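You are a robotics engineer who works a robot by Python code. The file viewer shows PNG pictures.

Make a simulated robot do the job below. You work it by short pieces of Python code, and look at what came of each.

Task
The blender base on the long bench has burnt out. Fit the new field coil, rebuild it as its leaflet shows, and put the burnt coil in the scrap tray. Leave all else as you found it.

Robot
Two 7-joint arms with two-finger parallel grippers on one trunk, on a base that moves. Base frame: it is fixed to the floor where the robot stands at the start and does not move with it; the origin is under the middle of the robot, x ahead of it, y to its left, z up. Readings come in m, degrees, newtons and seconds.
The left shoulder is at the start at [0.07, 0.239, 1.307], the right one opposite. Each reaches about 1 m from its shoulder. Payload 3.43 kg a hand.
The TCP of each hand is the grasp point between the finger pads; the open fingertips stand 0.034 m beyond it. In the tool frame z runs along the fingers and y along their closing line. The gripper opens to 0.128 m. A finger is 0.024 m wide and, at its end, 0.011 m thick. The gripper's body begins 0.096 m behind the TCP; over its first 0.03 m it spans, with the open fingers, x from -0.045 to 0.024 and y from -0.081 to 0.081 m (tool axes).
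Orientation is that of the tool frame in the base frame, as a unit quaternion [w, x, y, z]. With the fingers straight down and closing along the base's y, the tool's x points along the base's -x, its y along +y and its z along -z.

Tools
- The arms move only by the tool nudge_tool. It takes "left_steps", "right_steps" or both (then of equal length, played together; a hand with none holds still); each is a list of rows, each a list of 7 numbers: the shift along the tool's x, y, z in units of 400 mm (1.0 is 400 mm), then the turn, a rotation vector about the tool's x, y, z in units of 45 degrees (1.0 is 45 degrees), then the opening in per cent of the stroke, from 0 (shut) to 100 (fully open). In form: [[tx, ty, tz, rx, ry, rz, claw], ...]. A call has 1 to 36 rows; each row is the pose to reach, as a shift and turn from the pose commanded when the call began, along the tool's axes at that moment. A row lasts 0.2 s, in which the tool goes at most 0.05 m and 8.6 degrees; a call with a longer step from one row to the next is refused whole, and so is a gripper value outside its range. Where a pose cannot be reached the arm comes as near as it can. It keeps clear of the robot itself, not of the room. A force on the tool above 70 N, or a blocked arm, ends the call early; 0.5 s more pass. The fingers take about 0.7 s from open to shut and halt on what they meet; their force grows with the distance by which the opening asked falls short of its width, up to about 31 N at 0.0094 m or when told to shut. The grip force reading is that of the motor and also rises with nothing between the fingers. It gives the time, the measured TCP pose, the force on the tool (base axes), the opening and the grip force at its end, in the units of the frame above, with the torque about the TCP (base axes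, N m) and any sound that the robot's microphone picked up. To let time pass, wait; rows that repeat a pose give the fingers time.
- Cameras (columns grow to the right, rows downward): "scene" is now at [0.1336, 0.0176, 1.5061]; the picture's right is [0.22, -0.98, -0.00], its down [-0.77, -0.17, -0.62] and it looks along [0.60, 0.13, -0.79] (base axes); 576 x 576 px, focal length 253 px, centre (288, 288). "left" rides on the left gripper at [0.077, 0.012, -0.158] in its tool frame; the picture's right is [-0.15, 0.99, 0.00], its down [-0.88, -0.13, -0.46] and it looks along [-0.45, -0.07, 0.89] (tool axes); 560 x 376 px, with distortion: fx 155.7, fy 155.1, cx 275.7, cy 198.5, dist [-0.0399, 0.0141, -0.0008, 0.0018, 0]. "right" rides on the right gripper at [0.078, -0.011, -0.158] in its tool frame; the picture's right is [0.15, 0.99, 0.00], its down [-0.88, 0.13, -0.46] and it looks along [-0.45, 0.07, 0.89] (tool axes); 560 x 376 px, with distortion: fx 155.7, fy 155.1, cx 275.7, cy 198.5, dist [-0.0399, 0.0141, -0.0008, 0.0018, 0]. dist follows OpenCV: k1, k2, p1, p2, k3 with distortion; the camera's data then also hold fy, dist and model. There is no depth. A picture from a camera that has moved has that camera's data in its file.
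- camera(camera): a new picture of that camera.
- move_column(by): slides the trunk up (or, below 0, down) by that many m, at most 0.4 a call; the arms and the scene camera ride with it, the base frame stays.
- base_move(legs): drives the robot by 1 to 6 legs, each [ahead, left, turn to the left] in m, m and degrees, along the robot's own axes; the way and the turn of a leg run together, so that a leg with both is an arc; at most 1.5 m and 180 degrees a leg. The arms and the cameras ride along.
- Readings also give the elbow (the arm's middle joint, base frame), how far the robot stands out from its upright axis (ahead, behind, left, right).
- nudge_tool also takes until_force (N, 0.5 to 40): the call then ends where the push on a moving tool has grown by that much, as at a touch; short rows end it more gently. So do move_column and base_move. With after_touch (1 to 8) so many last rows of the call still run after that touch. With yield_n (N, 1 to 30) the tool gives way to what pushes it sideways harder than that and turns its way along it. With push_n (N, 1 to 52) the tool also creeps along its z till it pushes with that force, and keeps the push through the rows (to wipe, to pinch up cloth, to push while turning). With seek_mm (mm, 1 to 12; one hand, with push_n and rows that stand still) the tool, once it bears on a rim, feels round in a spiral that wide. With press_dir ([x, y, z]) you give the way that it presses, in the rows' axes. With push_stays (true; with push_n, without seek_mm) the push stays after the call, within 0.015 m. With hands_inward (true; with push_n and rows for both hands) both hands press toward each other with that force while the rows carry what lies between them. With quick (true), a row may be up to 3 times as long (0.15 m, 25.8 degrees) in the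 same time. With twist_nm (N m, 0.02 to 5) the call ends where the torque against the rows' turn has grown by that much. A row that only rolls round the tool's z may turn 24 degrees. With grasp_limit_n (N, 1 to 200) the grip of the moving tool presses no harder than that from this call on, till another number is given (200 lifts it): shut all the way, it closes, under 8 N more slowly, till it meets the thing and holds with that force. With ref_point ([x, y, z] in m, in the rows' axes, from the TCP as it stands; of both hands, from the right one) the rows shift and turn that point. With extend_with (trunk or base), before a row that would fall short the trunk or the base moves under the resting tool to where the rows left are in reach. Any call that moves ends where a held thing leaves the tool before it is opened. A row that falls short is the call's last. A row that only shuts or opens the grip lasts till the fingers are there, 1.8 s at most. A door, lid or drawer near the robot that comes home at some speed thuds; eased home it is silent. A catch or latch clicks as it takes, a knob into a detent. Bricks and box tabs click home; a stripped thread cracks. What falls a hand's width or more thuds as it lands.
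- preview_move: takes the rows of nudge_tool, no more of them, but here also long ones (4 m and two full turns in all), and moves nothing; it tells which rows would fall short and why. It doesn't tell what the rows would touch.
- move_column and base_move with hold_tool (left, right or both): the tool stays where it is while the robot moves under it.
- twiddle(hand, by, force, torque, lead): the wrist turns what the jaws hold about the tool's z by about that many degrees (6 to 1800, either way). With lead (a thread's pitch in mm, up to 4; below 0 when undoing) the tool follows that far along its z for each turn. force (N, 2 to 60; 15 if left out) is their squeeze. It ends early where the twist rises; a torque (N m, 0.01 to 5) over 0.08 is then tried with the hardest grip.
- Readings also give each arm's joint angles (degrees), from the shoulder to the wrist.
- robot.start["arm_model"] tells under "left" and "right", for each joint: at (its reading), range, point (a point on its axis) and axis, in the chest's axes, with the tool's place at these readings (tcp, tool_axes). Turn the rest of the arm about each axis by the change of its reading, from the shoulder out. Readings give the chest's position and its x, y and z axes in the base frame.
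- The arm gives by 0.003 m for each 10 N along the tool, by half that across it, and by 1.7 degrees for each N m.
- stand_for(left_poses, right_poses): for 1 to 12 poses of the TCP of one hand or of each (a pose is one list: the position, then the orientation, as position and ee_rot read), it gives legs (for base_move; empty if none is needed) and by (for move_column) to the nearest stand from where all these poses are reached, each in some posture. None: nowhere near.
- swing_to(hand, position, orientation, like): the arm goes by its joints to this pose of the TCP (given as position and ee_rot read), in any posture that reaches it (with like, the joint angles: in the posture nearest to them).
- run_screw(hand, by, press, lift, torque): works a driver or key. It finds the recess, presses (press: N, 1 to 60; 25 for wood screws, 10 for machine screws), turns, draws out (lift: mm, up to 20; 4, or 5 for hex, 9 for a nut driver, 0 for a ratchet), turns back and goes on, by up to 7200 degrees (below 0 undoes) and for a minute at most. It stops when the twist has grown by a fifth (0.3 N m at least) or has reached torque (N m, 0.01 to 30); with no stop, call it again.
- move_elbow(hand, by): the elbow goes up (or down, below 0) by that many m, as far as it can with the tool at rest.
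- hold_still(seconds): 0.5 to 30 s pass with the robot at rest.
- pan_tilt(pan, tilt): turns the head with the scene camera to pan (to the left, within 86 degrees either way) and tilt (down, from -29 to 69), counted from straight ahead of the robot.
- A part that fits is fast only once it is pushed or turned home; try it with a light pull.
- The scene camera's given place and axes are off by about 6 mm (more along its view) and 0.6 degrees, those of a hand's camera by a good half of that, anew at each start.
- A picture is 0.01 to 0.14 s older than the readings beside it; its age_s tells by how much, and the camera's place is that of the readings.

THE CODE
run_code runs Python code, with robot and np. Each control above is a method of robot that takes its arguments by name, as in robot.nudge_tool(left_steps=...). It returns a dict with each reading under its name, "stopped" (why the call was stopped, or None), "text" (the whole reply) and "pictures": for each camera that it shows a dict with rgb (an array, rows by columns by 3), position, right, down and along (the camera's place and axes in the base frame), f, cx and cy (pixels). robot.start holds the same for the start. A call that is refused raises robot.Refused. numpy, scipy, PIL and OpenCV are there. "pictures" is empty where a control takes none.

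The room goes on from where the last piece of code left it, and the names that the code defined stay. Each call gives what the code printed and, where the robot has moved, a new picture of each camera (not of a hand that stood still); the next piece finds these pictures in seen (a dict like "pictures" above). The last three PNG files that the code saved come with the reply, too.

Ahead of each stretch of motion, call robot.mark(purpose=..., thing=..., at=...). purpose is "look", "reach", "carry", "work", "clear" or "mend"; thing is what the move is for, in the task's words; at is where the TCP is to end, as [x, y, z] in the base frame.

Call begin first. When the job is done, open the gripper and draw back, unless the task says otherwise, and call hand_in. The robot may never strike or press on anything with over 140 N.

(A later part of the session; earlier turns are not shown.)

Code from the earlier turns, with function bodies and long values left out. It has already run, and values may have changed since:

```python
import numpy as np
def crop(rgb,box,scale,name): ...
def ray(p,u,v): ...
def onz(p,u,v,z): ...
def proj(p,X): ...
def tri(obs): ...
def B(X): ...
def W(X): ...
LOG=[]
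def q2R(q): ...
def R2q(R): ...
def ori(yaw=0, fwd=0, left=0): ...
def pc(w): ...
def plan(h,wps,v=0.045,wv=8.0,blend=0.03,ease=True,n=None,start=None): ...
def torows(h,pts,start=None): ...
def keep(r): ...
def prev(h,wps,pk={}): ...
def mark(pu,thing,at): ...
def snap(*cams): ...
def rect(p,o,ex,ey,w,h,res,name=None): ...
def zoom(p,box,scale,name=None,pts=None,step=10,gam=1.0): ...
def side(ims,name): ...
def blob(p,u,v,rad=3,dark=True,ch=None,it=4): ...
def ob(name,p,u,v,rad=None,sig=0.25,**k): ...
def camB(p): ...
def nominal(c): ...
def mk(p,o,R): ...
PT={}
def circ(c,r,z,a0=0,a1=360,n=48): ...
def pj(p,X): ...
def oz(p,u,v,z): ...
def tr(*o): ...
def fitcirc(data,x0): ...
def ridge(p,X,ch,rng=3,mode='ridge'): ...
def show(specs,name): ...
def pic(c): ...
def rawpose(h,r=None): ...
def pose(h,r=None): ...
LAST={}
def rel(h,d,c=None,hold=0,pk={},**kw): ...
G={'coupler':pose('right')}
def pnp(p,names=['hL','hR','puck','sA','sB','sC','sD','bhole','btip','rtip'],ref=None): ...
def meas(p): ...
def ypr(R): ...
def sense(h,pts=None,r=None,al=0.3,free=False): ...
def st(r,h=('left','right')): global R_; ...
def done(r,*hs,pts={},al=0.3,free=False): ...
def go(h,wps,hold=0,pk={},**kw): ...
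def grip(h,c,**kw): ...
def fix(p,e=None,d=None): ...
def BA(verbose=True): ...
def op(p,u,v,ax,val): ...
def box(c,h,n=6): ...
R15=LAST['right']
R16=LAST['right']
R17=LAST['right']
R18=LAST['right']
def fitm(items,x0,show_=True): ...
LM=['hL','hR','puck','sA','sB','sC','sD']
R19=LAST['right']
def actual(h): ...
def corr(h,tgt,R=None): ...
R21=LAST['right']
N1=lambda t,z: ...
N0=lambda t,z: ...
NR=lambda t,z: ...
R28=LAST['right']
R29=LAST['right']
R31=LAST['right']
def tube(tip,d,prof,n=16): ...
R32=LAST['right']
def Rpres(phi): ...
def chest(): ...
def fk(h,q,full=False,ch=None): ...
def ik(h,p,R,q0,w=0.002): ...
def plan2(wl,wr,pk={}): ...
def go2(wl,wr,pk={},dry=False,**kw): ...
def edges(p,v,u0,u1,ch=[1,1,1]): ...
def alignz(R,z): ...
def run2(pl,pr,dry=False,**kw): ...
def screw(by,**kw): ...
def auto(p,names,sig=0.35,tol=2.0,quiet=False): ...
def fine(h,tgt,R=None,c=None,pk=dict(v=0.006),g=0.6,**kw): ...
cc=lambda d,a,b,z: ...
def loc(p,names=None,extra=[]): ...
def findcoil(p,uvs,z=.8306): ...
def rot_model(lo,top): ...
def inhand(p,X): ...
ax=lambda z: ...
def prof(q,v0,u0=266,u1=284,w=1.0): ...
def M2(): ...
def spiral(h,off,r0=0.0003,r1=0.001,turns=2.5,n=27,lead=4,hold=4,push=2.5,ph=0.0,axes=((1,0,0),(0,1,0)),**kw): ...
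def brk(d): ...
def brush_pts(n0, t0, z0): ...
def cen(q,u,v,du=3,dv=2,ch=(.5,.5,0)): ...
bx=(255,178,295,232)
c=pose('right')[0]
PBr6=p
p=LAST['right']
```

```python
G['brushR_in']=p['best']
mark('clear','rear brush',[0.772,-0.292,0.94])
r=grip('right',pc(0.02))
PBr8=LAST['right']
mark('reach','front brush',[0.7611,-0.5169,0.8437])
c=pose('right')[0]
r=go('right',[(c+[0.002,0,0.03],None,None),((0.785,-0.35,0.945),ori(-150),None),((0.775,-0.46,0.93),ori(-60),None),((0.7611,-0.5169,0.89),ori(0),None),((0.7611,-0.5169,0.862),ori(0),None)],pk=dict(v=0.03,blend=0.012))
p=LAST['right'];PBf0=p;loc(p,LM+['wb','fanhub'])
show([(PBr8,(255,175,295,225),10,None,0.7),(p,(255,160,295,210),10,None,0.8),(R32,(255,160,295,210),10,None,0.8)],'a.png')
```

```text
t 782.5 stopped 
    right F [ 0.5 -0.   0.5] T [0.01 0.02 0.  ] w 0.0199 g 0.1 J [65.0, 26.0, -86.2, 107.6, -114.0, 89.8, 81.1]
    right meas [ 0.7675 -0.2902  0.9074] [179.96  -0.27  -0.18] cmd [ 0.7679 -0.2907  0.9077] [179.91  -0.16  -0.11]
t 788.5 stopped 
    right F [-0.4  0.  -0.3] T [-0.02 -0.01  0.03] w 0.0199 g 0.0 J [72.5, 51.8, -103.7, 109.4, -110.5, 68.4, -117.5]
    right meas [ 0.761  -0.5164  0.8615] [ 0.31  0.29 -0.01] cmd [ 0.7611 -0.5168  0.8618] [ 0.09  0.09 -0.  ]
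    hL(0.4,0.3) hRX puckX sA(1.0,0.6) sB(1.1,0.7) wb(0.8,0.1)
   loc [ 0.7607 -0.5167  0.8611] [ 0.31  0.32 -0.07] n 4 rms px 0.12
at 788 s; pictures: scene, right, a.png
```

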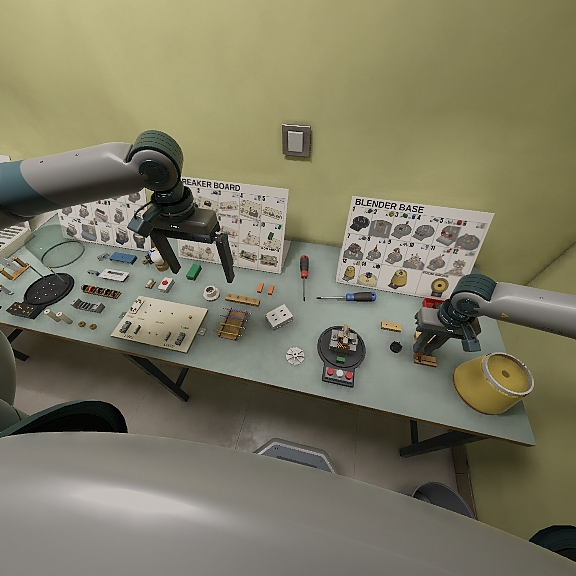

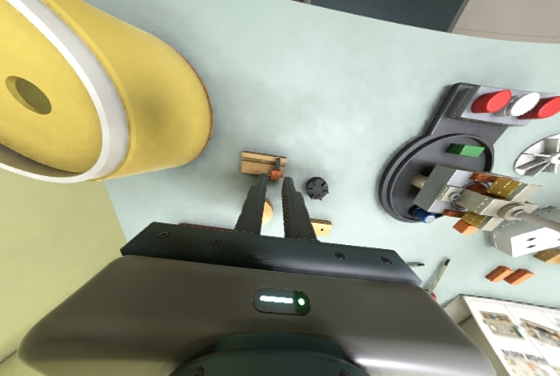

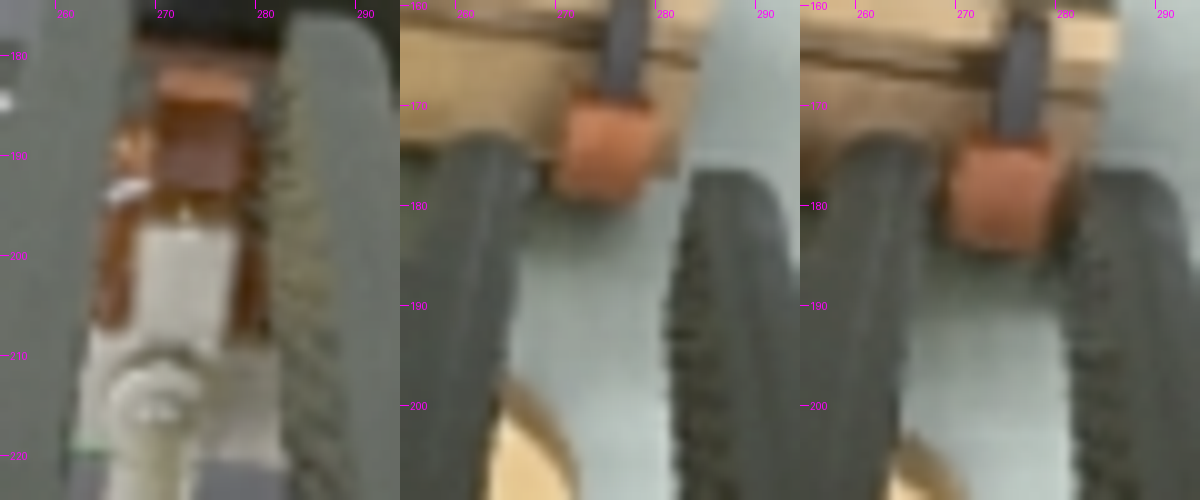

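```python
r=fine('right',[0.7610,-0.5167,0.8436],c=pc(0.019),pk=dict(v=0.006),until_force=3)
p=LAST['right'];PBf1=p;loc(p,['hL','sA','sB','wb'])
bx=(260,155,292,192)
show([(q,bx,11,None,0.8) for q in (R31,R32,p)],'a.png')
```

```text
t 790.4 stopped 
    right F [0.4 0.5 0.5] T [ 0.02 -0.01  0.04] w 0.0199 g 0.1 J [70.9, 51.3, -104.1, 107.9, -111.7, 67.0, -117.6]
    right meas [ 0.7607 -0.5181  0.8436] [ 0.26  0.3  -0.05] cmd [ 0.7611 -0.5171  0.8439] [ 0.14  0.15 -0.02]
    hL(-0.3,0.1)
   loc [ 0.7605 -0.5178  0.8436] [ 0.26  0.3  -0.05] n 1 rms px 0.05
at 790 s; pictures: scene, right, a.png
```

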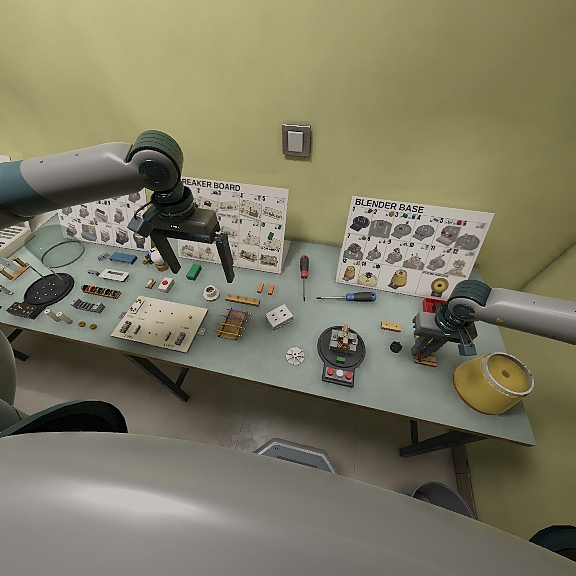

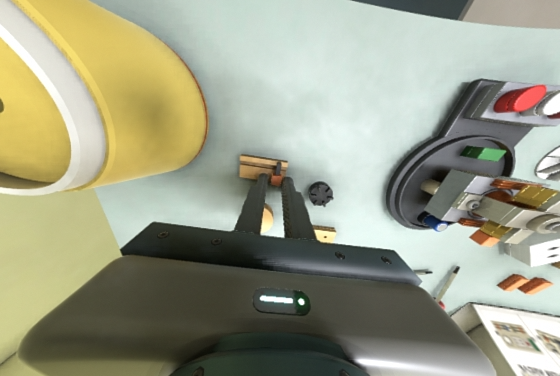

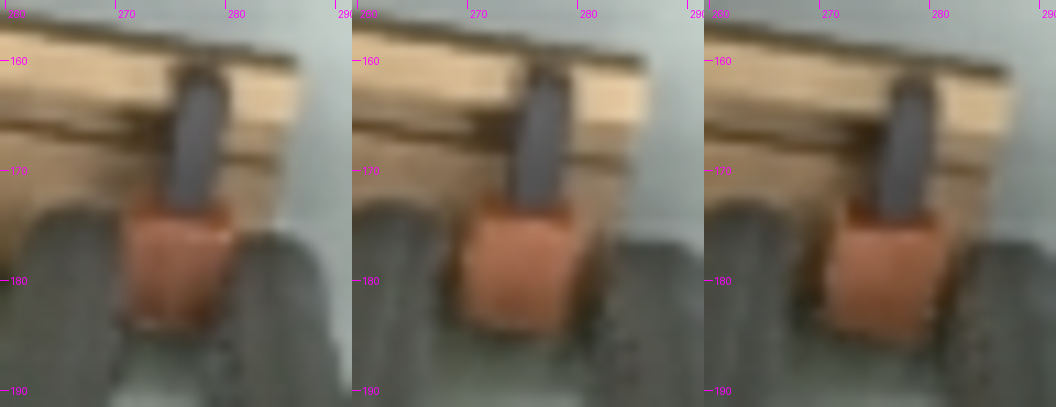

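```python
r=grip('right',0)
PBf2=LAST['right'];print(r['right_gripper_width'])
Rbf=ori(-180.08,-0.15,-0.05)
hov=np.array([0.668,-0.2906,0.9070])
mark('carry','front brush',[0.688,-0.2906,0.907])
c=pose('right')[0]
r=go('right',[(c+[0,0,0.04],None,None),((0.715,-0.45,0.925),ori(-75),None),((0.66,-0.345,0.918),ori(-170),None),((0.656,-0.305,0.911),Rbf,None),((0.658,-0.2906,0.907),Rbf,None),(hov,Rbf,None)],pk=dict(v=0.028,blend=0.008,wv=8.3))
p=LAST['right'];PBf3=p;loc(p,LM)
bx=(255,135,300,195)
show([(q,bx,12,None,0.8) for q in (R29,p)],'a.png')
```

```text
t 791.0 stopped 
    right F [-0.3 -0.5  0.3] T [ 0.02 -0.01  0.01] w 0.0108 g 30.9 J [70.9, 51.2, -104.1, 107.9, -111.7, 67.1, -117.6]
    right meas [ 0.7605 -0.5177  0.8438] [ 0.27  0.4  -0.08] cmd [ 0.761  -0.5172  0.8439] [ 0.15  0.18 -0.02]
0.0108
t 797.4 stopped 
    right F [0.3 0.4 0.2] T [-0.03 -0.02 -0.03] w 0.0108 g 31.5 J [56.4, 27.2, -83.2, 123.5, -120.2, 98.4, 92.4]
    right meas [ 0.6681 -0.2904  0.9053] [179.92  -0.17  -0.1 ] cmd [ 0.668  -0.2905  0.9065] [179.92   0.05  -0.06]
    hL(-0.1,-0.4) hR(-0.1,-0.4) puck(-0.1,-0.4) sA(-0.3,-0.5) sB(-0.3,-0.4) sC(-0.3,-0.4) sD(-0.3,-0.3)
   loc [ 0.6677 -0.2906  0.9054] [179.92  -0.17  -0.11] n 7 rms px 0.03
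at 797 s; pictures: scene, right, a.png
```

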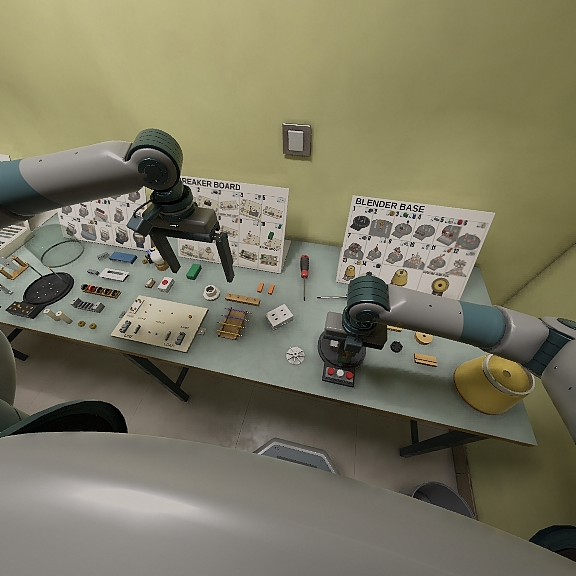

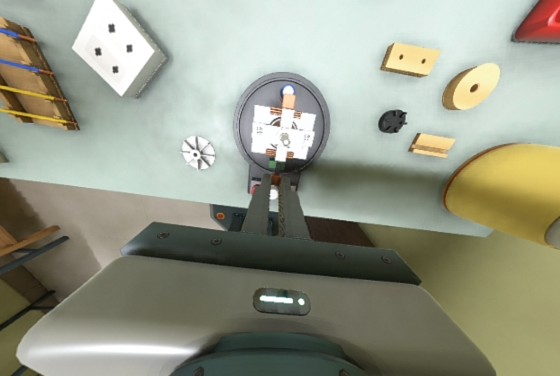

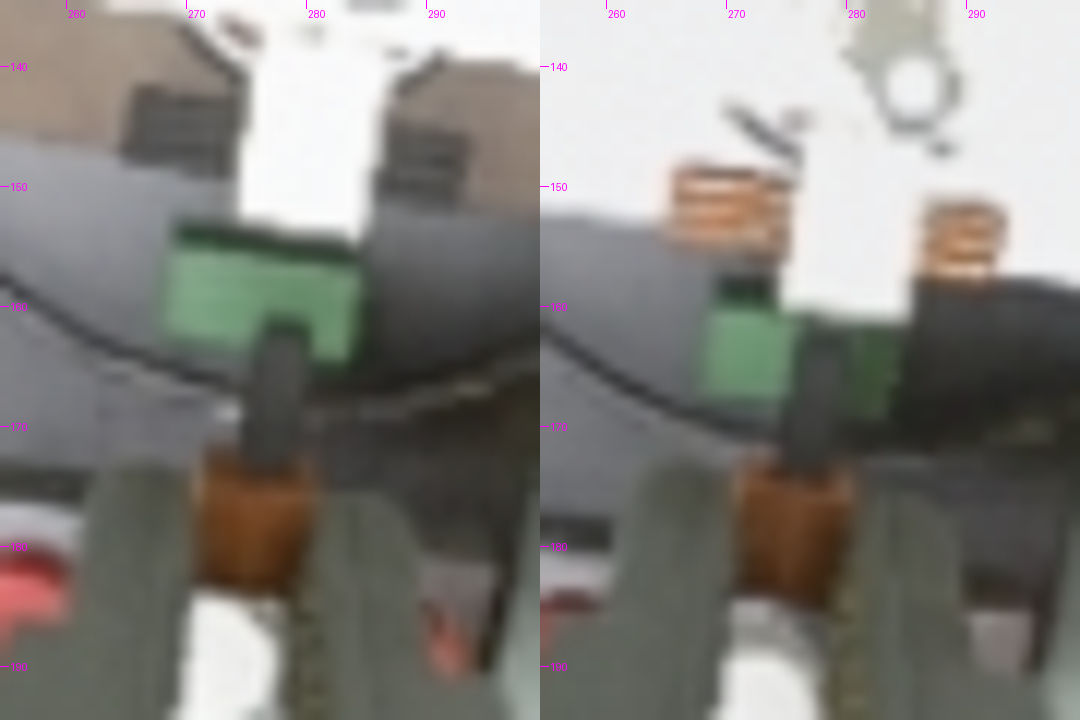

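```python
def edges(q,v,u0,u1):
    g=q['rgb'].astype(float).min(2)[v,u0:u1];hi=g.max();out=[]
    th=(hi+np.percentile(g,10))/2
    for i in range(len(g)-1):
        if (g[i]-th)*(g[i+1]-th)<0: out.append(u0+i+(th-g[i])/(g[i+1]-g[i]))
    return out
for q,vs in ((R29,(150,151,152)),(p,(157,158,159))):
    for v in vs:
        e=edges(q,v,270,290)
        if len(e)>=2: print(v,np.round(e,2),oz(q,(e[0]+e[-1])/2,v,0.892))
print(R29['best'][0],R28['best'][0])
```

```text
150 [274.15 285.37] [ 0.7069 -0.2908  0.892 ]
151 [274.22 285.32] [ 0.7059 -0.291   0.892 ]
152 [274.38 285.24] [ 0.7048 -0.2912  0.892 ]
157 [274.66 285.75] [ 0.707  -0.2917  0.892 ]
158 [274.52 285.42] [ 0.7059 -0.2916  0.892 ]
159 [274.48 285.42] [ 0.7048 -0.2917  0.892 ]
[ 0.6603 -0.2914  0.9058] [ 0.6873 -0.2899  0.906 ]
at 797 s; pictures: none, as the robot has not moved
```

```python
r=rel('right',[0.0018,-0.0001,0.0009],pk=dict(n=3,ease=False),until_force=3)
p=LAST['right'];PBf4=p;loc(p,LM)
```

```text
t 798.4 stopped 
    right F [-0.5 -0.3 -0.5] T [0.   0.   0.02] w 0.0108 g 30.9 J [56.7, 27.3, -83.0, 123.5, -119.9, 98.5, 92.2]
    right meas [ 0.6692 -0.2915  0.9069] [179.93  -0.1   -0.11] cmd [ 0.6696 -0.2909  0.9073] [179.92   0.01  -0.08]
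    hL(0.1,0.0) hR(0.2,0.1) puck(-0.0,0.1) sA(0.2,0.2) sB(0.1,0.1) sC(0.2,0.2) sD(0.1,0.1)
   loc [ 0.6693 -0.2914  0.9069] [179.92  -0.1   -0.1 ] n 7 rms px 0.05
at 798 s; pictures: scene
```

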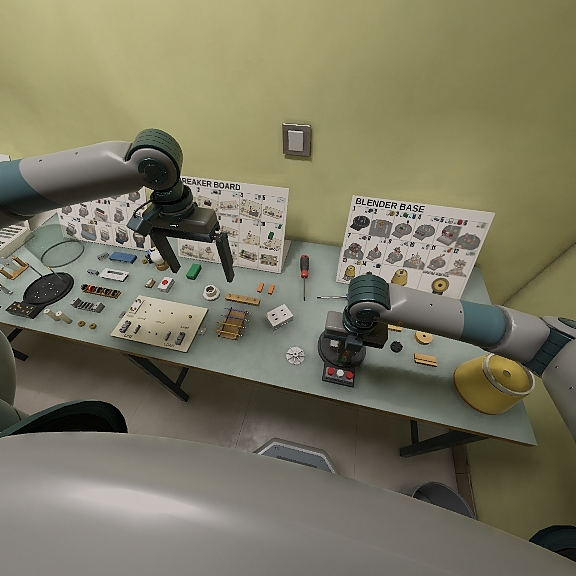

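```python
mark('work','front brush',[0.688,-0.2907,0.907])
c=pose('right')[0]
r=go('right',[(c+[0.001,0.0004,0],None,None),(c+[0.0205,0.0004,0],None,None)],pk=dict(v=0.0012,ease=False,blend=0.0003),until_force=5)
p=LAST['right'];PBf5=p;loc(p,LM)
bx=(255,140,300,195)
show([(q,bx,12,None,0.8) for q in (R28,p)],'a.png')
```

```text
t 802.3 stopped 
    right F [-2.7 -2.5 -0.4] T [-0.02  0.1   0.02] w 0.0108 g 30.9 J [57.5, 27.0, -82.3, 120.2, -119.0, 97.7, 89.5]
    right meas [ 0.6879 -0.2906  0.9082] [179.94   0.14  -0.24] cmd [ 0.6895 -0.2905  0.9075] [179.93   0.05  -0.12]
    hL(-0.6,1.1) hR(-0.6,1.1) puck(-0.7,1.0) sA(-0.1,1.5) sB(-0.1,1.4) sC(-0.1,1.4) sD(-0.2,1.3)
   loc [ 0.6892 -0.2908  0.9079] [179.91   0.13  -0.25] n 7 rms px 0.03
at 802 s; pictures: scene, right, a.png
```

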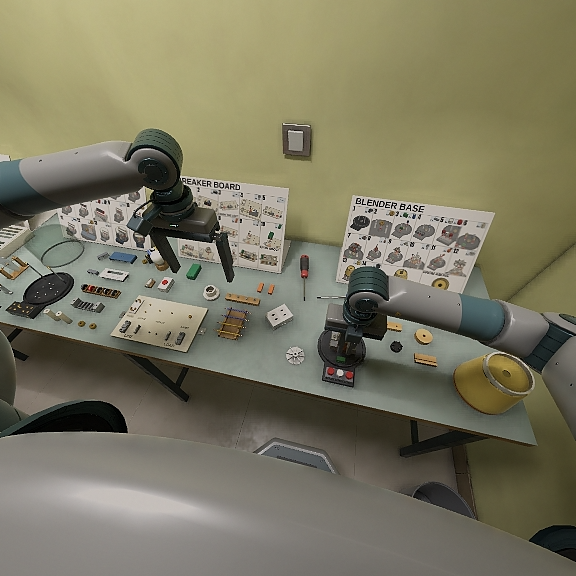

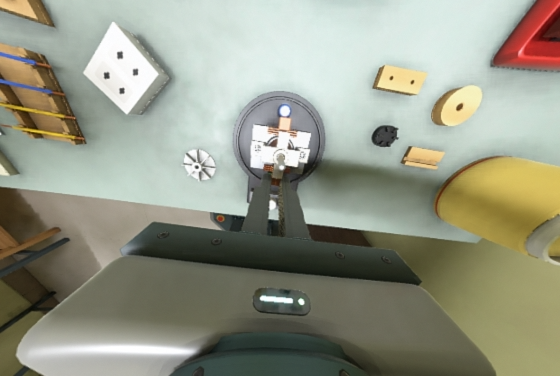

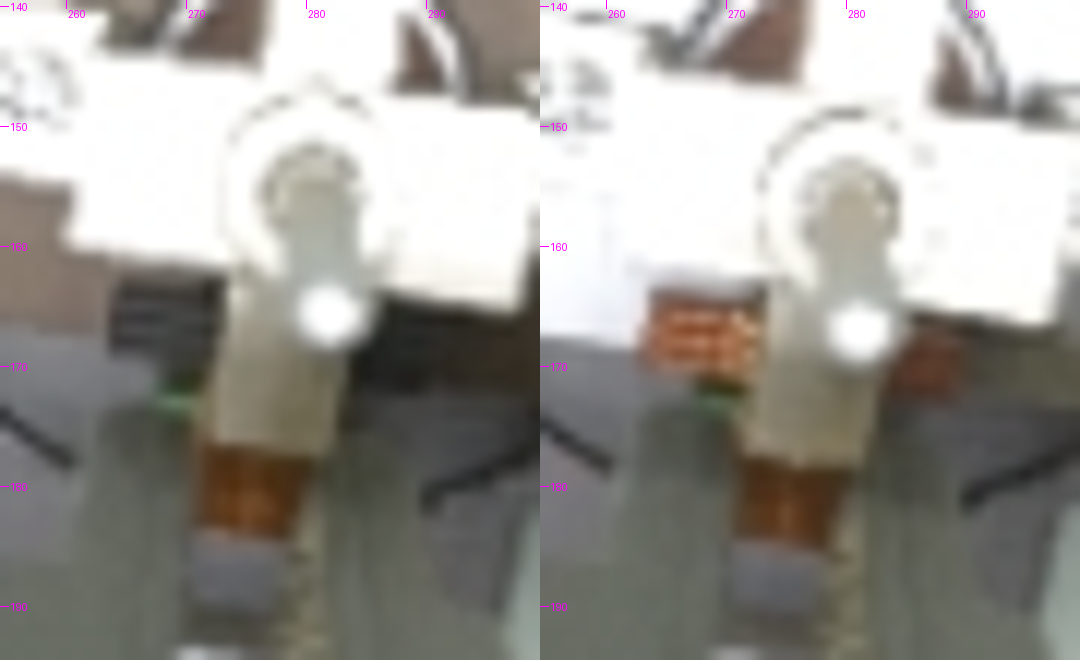

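```python
r=rel('right',[0.0009,-0.0004,0],pk=dict(n=3,ease=False),until_force=4)
p=LAST['right'];PBf6=p;loc(p,LM)
show([(q,bx,12,None,0.8) for q in (PBf5,p)],'a.png')
for k in ['R%d'%i for i in range(12,20)]:
    if k in globals():
        q=globals()[k];t_,R_q=q.get('best') or meas(q);print(k,t_,ypr(R_q))
print(G['fan'][0],ypr(G['fan'][1]),G['fan_park'][0],ypr(G['fan_park'][1]))
```

```text
t 803.0 stopped 
    right F [-4.1 -2.6 -0.9] T [-0.11  0.1  -0.01] w 0.0108 g 30.6 J [57.5, 27.0, -82.3, 120.1, -118.9, 97.7, 89.4]
    right meas [ 0.6879 -0.2906  0.9083] [179.95   0.17  -0.24] cmd [ 0.6896 -0.2908  0.9078] [179.93   0.08  -0.16]
    hL(-0.2,1.1) hR(-0.3,1.1) puck(-0.4,1.1) sA(-0.3,1.1) sB(-0.2,1.0) sC(-0.3,1.1) sD(-0.4,1.0)
   loc [ 0.6891 -0.2908  0.9078] [179.96   0.16  -0.26] n 7 rms px 0.05
R12 [ 0.6987 -0.6767  0.9645] [179.93  -0.19   0.27]
R13 [ 0.6981 -0.6763  0.9503] [179.93  -0.14   0.18]
R14 [ 0.7282 -0.2891  0.9284] [179.76  -0.3   -0.18]
R15 [ 0.7288 -0.2913  0.9302] [179.87   0.1    0.38]
R16 [ 0.7288 -0.2907  0.938 ] [179.81  -0.     0.26]
R17 [ 0.6755 -0.1594  0.8463] [-179.59   -0.19    0.11]
R18 [ 0.6752 -0.1599  0.834 ] [-179.64   -0.09    0.12]
R19 [ 0.6757 -0.1607  0.8329] [-179.6    -0.08    0.03]
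[ 0.7288 -0.2912  0.9301] [179.86   0.1    0.38] [ 0.6749 -0.1602  0.8341] [-179.65   -0.1     0.12]
at 803 s; pictures: scene, a.png
```

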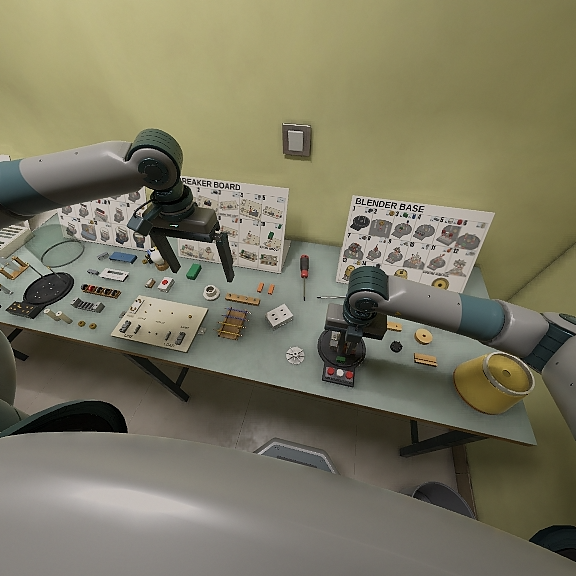

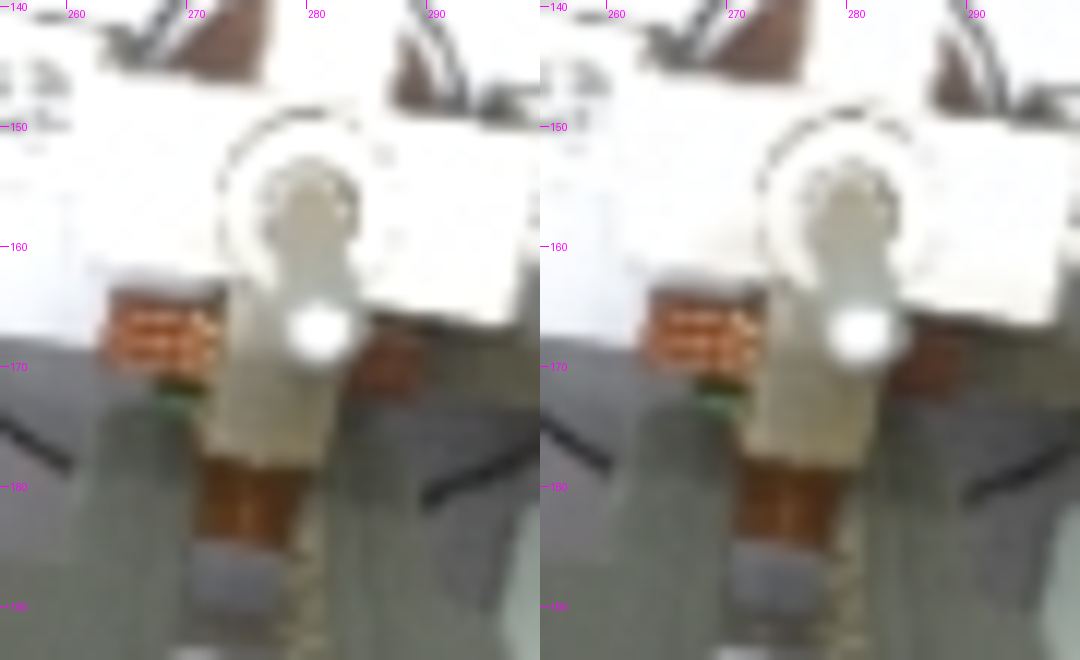

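```python
mark('clear','front brush',[0.684,-0.2906,0.94])
r=grip('right',pc(0.02))
PBf7=LAST['right']
mark('reach','fan',[0.6756,-0.1604,0.8338])
c=pose('right')[0]
r=go('right',[(c+[-0.004,0,0.03],None,None),((0.674,-0.22,0.935),ori(-179.8),pc(0.05)),((0.6756,-0.1604,0.89),ori(-179.7),pc(0.068)),((0.6756,-0.1604,0.858),ori(-179.7),pc(0.068))],pk=dict(v=0.03,blend=0.012))
p=LAST['right'];PF0=p;loc(p,LM+['fanhub','cap'])
show([(PBf7,(255,95,305,195),7,None,0.9),(p,(235,145,315,215),9,None,1.0)],'a.png')
show([(q,(235,150,315,215),5,None,1.0) for q in (R15,R18,R19)],'b.png')
```

```text
t 804.5 stopped 
    right F [0.2 0.4 0.6] T [0.03 0.01 0.01] w 0.0199 g 0.0 J [57.6, 26.8, -82.3, 120.1, -118.7, 98.0, 89.5]
    right meas [ 0.6888 -0.2892  0.908 ] [179.93   0.3   -0.5 ] cmd [ 0.6895 -0.2907  0.9078] [179.93   0.1   -0.19]
t 806.8 stopped 
    right F [-0.  -0.6 -0.5] T [-0.03 -0.02  0.01] w 0.0677 g 0.1 J [55.8, 9.6, -88.2, 105.6, -124.0, 94.5, 93.8]
    right meas [ 0.6777 -0.1588  0.8592] [-179.64   -0.12    0.23] cmd [ 0.6762 -0.1599  0.8584] [-179.68   -0.03    0.07]
    sA(-1.1,0.4) sB(-1.0,0.3) sC(-1.0,0.5) sD(-0.9,0.4) fanhub(-0.7,-0.3) cap(-0.5,0.2)
   loc [ 0.6781 -0.1596  0.859 ] [-179.68   -0.1     0.24] n 6 rms px 0.17
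at 807 s; pictures: scene, right, a.png, b.png
```

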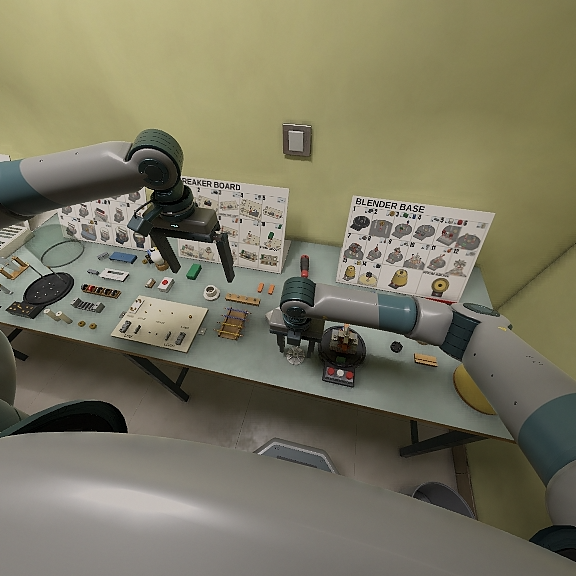

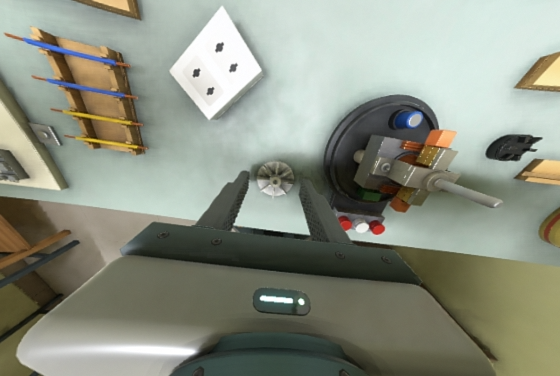

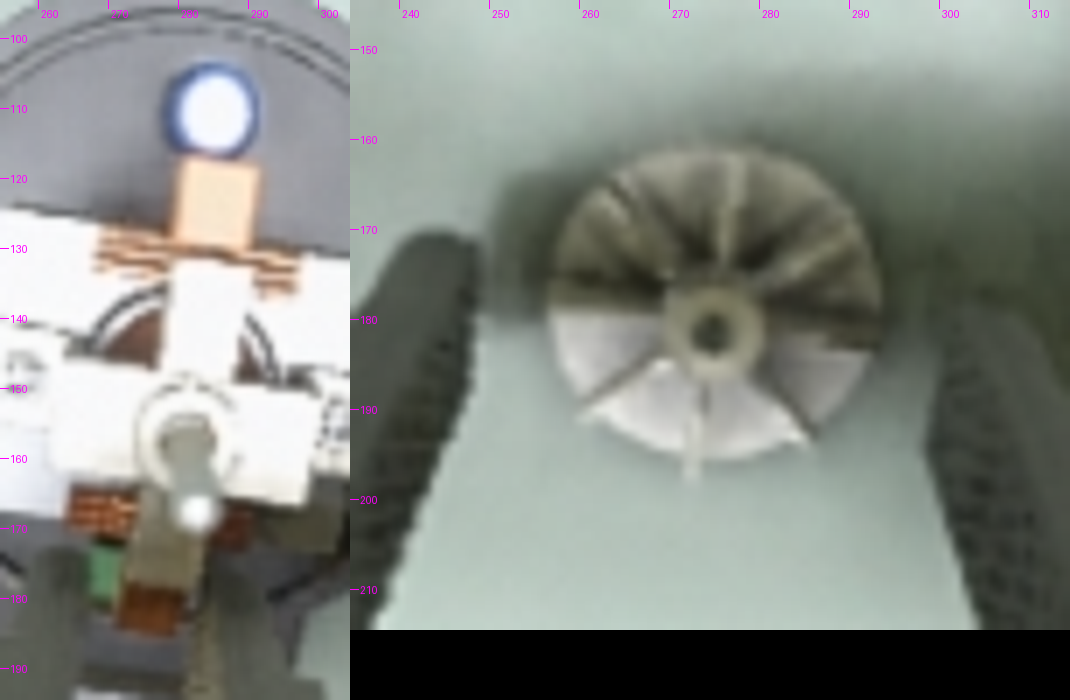

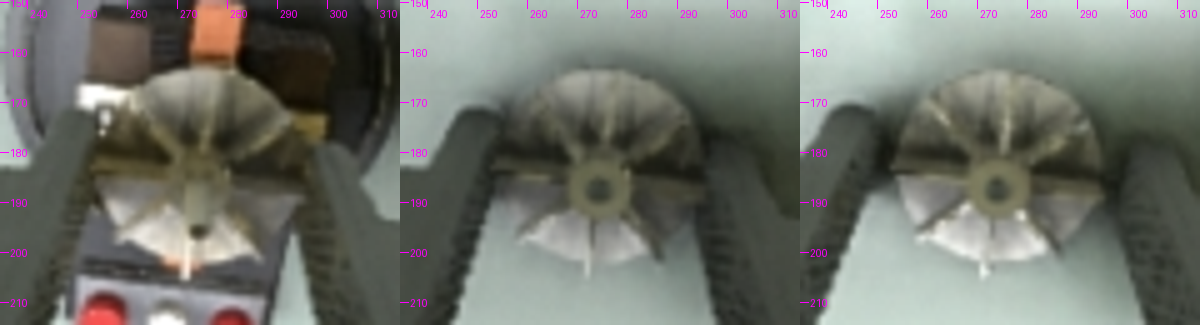

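```python
r=fine('right',[0.6756,-0.1604,0.8347],c=pc(0.064),pk=dict(v=0.006),until_force=3,g=0.4)
p=LAST['right'];PF1=p;loc(p,LM+['fanhub','cap'])
show([(q,(235,150,315,215),7,None,1.0) for q in (R19,p)],'b.png')
```

```text
t 808.4 stopped 
    right F [-0.6 -0.3  0.5] T [ 0.   -0.03 -0.01] w 0.0639 g 0.0 J [54.2, 9.7, -89.5, 103.3, -125.7, 92.5, 92.4]
    right meas [ 0.6771 -0.161   0.8348] [-179.62    0.23    0.02] cmd [ 0.6755 -0.1607  0.8346] [-179.66    0.05    0.06]
    sA(0.6,0.5) sB(0.5,0.4) sC(0.5,0.6) sD(0.4,0.4) fanhub(0.2,-0.1) cap(0.7,0.1)
   loc [ 0.6772 -0.1605  0.8348] [-179.65    0.24    0.05] n 6 rms px 0.11
at 808 s; pictures: scene, right, b.png
```

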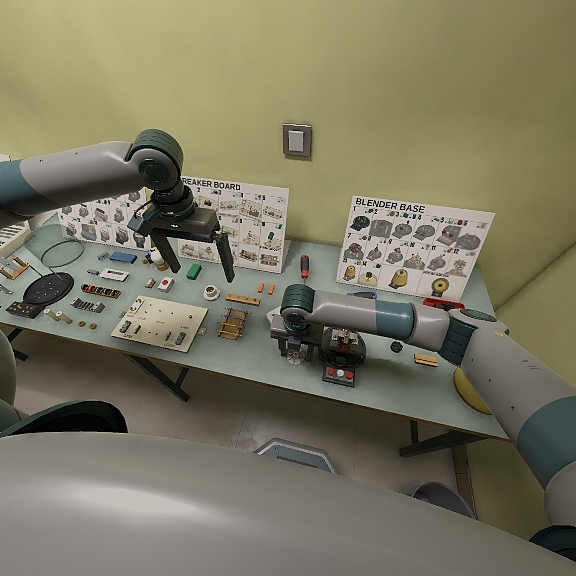

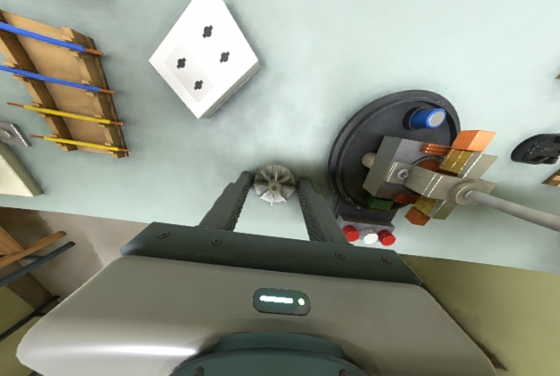

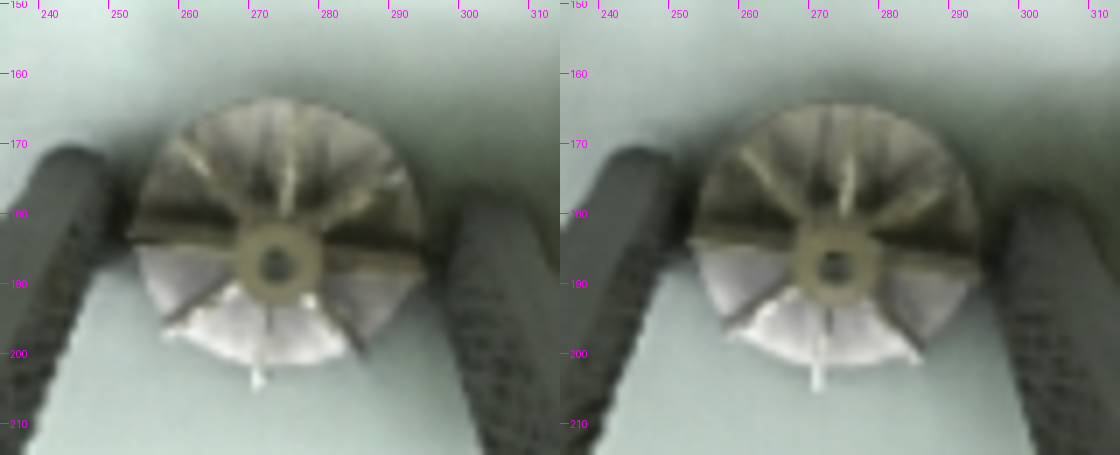

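```python
r=grip('right',0)
p=LAST['right'];PF2=p;loc(p,['sA','sB','sC','sD','cap'])
print(PT['fanhub'])
uv=blob(p,274,187.8,3.6);X=oz(p,*uv,PT['fanhub'][2]);t_,R_q=p['best'];FH=R_q.inv().apply(X-t_);print(uv,X,FH)
for q in (R16,R17,R18):
    print(blob(q,274,187.8,3.6))
show([(q,(245,155,305,210),8,None,1.0) for q in (R17,p)],'b.png')
```

```text
t 809.3 stopped 
    right F [-0.5 -0.3 -0.5] T [ 0.05 -0.   -0.01] w 0.0531 g 31.1 J [54.1, 9.9, -89.4, 103.6, -125.8, 92.1, 92.3]
    right meas [ 0.6764 -0.1611  0.8349] [-179.62    0.2     0.43] cmd [ 0.6756 -0.1607  0.8346] [-179.66    0.06    0.09]
    sA(0.4,1.7) sB(0.3,1.5) sC(0.4,1.6) sD(0.3,1.4) cap(0.3,1.0)
   loc [ 0.6773 -0.1606  0.8345] [-179.67    0.2     0.45] n 5 rms px 0.07
[ 0.6756 -0.1604  0.8142]
(274.19147092799386, 188.06064690026957) [ 0.6755 -0.1606  0.8142] [-0.0017  0.0001  0.0204]
(273.64324779133364, 180.44131257888094)
(274.3771563717306, 187.6620756816917)
(274.3689632968448, 187.67997424339987)
at 809 s; pictures: scene, right, b.png
```

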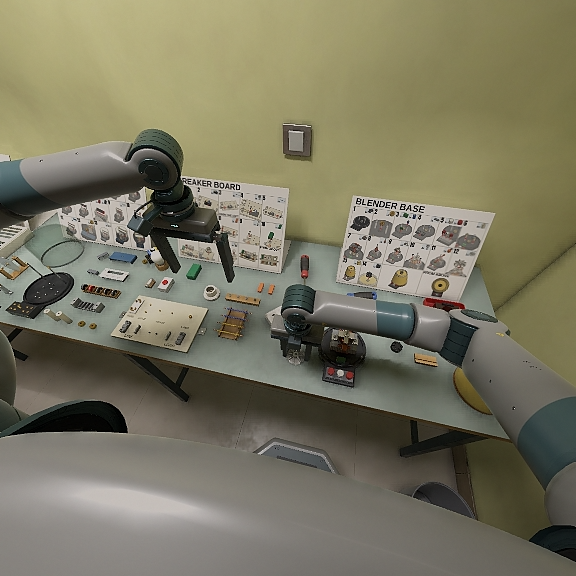

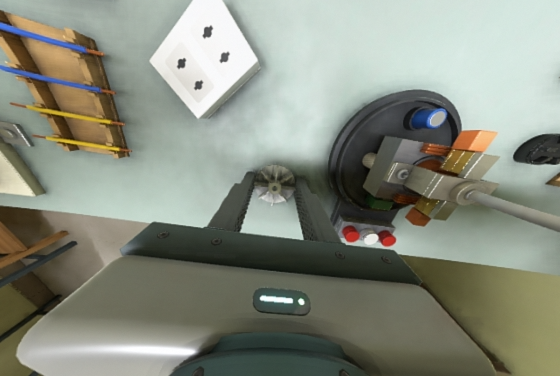

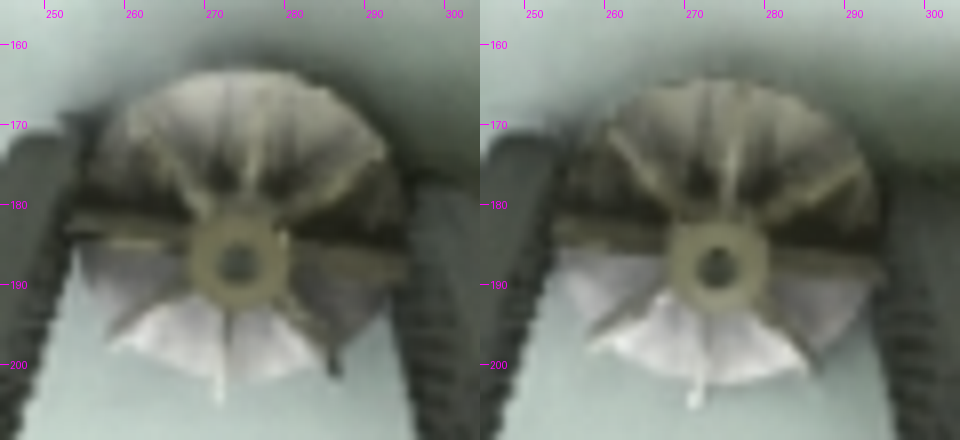

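```python
out=[]
for q in (PBf3,PBf4,PBf6,R28,R29):
    u,v=pj(q,[0.7288,-0.2908,0.935])[0]
    out.append((q,(int(u)-9,int(v)-9,int(u)+9,int(v)+9),13,[circ([0.7288,-0.2908],0.003,0.9345,n=14)],2.0))
show(out,'a.png')
out=[]
for q in (PF0,PF2,R17):
    u,v=pj(q,[0.7288,-0.2908,0.935])[0]
    if u<550: out.append((q,(int(u)-18,int(v)-12,int(u)+10,int(v)+12),13,[circ([0.7288,-0.2908],0.003,0.9345,n=14)],1.0))
show(out,'b.png')
```

```text
at 809 s; pictures: a.png, b.png
```

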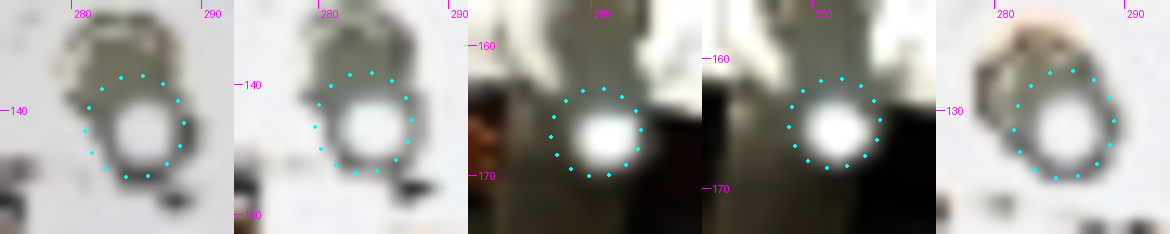

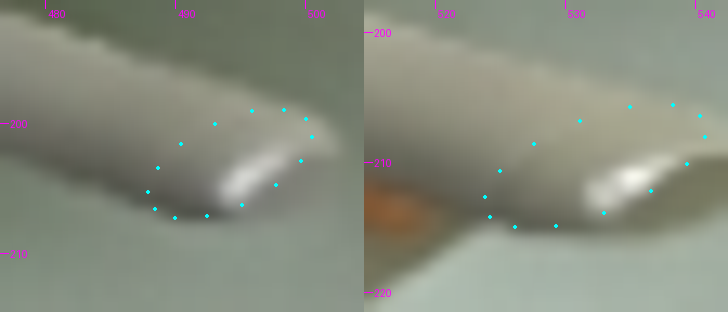

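```python
ST=np.array([0.7285,-0.2914,0.935])
FB=np.array([-0.0016,0.0001,0.0345])
Rf=ori(-179.9,0.15,0.35)
hov=ST+[0,0,0.004]-Rf.apply(FB);print(hov)
mark('carry','fan',[hov[0],hov[1],0.933])
c=pose('right')[0]
r=go('right',[(c+[0,0,0.06],None,None),((0.70,-0.21,0.985),Rf,None),((hov[0],hov[1],0.995),Rf,None),(hov,Rf,None)],pk=dict(v=0.028,blend=0.012))
p=LAST['right'];PF3=p;loc(p,LM)
print('bore',inhand(p,FB),blob(p,274,187.8,3.6))
show([(p,(245,155,305,210),12,None,1.0)],'b.png')
```

```text
[ 0.73   -0.2915  0.9735]
t 812.2 stopped 
    right F [-0.2 -0.2  0.7] T [-0.01 -0.01  0.02] w 0.0531 g 30.8 J [67.3, 27.5, -81.3, 118.3, -109.0, 97.0, 88.2]
    right meas [ 0.7302 -0.292   0.9738] [179.85  -0.05   0.49] cmd [ 0.7301 -0.2917  0.9736] [-179.97   -0.12    0.39]
    hL(0.1,-0.3) hR(0.0,-0.1) puck(-0.1,-0.1) sA(-0.2,-0.4) sB(-0.2,-0.3) sC(-0.1,-0.2) sD(-0.2,-0.3)
   loc [ 0.7299 -0.2921  0.9738] [179.87  -0.04   0.48] n 7 rms px 0.06
bore [ 0.7283 -0.2919  0.9393] (274.10998163693597, 188.3541448058762)
at 812 s; pictures: scene, right, b.png
```

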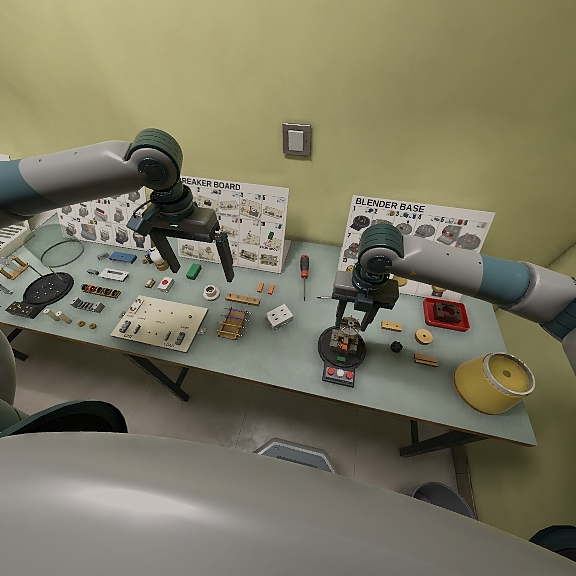

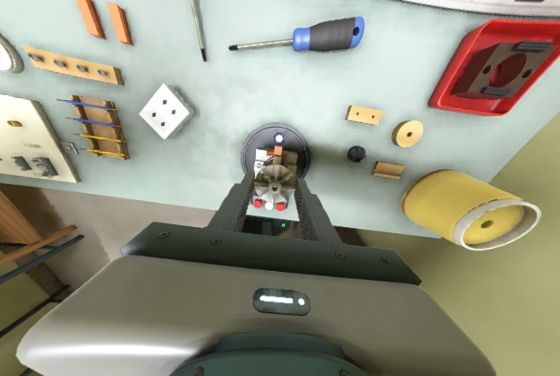

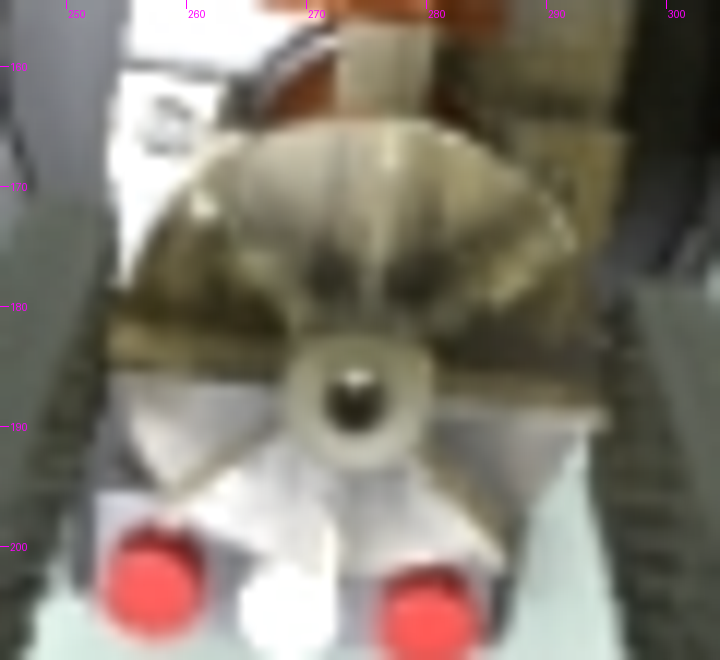

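```python
c=pose('right')[0]
r=go('right',[(c+[0.0001,0.0002,-0.002],None,None),(c+[0.0001,0.0002,-0.045],None,None)],pk=dict(v=0.002,ease=False,blend=0.0005),until_force=4)
p=LAST['right'];PF4=p;loc(p,LM)
print('bore',inhand(p,FB))
show([(p,(245,155,305,210),8,None,1.0),(R15,(245,155,305,210),8,None,1.0)],'b.png')
```

```text
t 817.2 stopped stopped in row 23 (right hand): the force on the tool changed by as much as was asked; the
    right F [-1.5  0.4 -1.4] T [0.03 0.03 0.02] w 0.0531 g 30.8 J [64.0, 27.5, -83.3, 115.8, -113.3, 94.2, 86.2]
    heard: snap
    right meas [ 0.7308 -0.2918  0.9338] [179.88   0.03   0.53] cmd [ 0.7303 -0.2916  0.9338] [179.98  -0.07   0.43]
    hL(-0.0,-0.0) hR(-0.2,0.0) puck(-0.1,0.0) sA(-0.5,-0.0) sB(-0.4,0.0) sC(-0.4,0.0) sD(-0.5,0.0)
   loc [ 0.7308 -0.2922  0.9335] [179.88   0.03   0.51] n 7 rms px 0.05
bore [ 0.7292 -0.292   0.899 ]
at 817 s; pictures: scene, right, b.png
```

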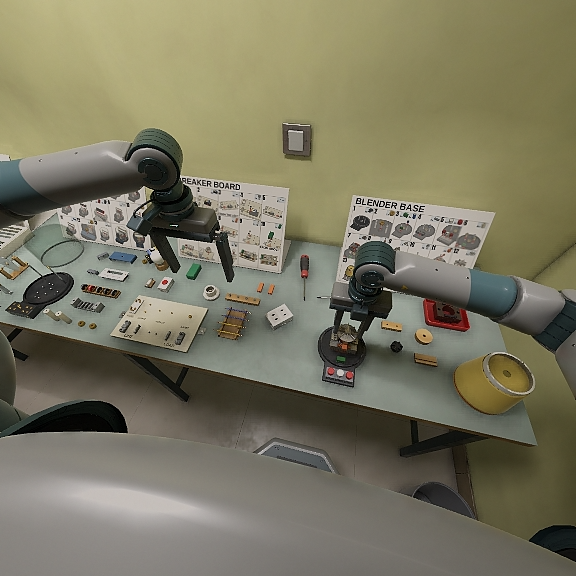

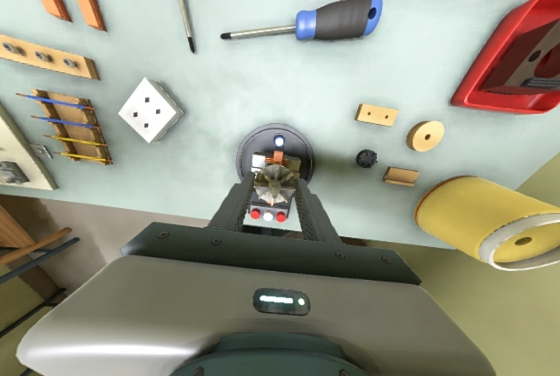

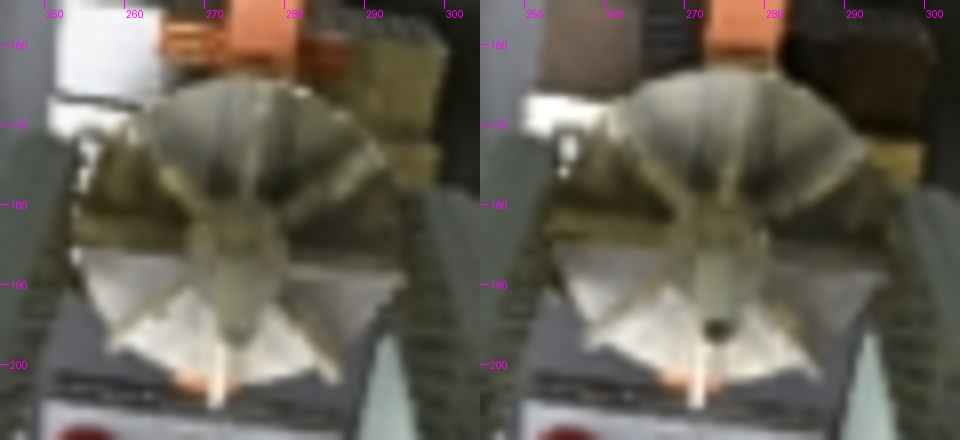

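```python
mark('work','fan',[0.7305,-0.2918,0.935])
r=rel('right',[0,0,0.002],pk=dict(n=4,ease=False),until_force=2.5)
p=LAST['right'];PF5=p;loc(p,LM)
print('bore',inhand(p,FB))
```

```text
t 818.8 stopped stopped in row 4 (right hand): the force on the tool changed by as much as was asked; the 
    right F [-2.2  1.8 -1. ] T [-0.    0.04 -0.02] w 0.0531 g 31.3 J [64.0, 27.5, -83.3, 115.8, -113.3, 94.2, 86.2]
    right meas [ 0.7308 -0.292   0.9338] [179.87   0.01   0.54] cmd [ 0.7305 -0.2917  0.9338] [179.95  -0.05   0.47]
    hL(-0.0,-0.0) hR(-0.1,0.0) puck(-0.1,0.1) sA(-0.4,0.1) sB(-0.3,0.0) sC(-0.2,0.1) sD(-0.4,0.1)
   loc [ 0.7309 -0.2922  0.9335] [179.86   0.01   0.53] n 7 rms px 0.05
bore [ 0.7293 -0.292   0.899 ]
at 819 s; pictures: scene
```

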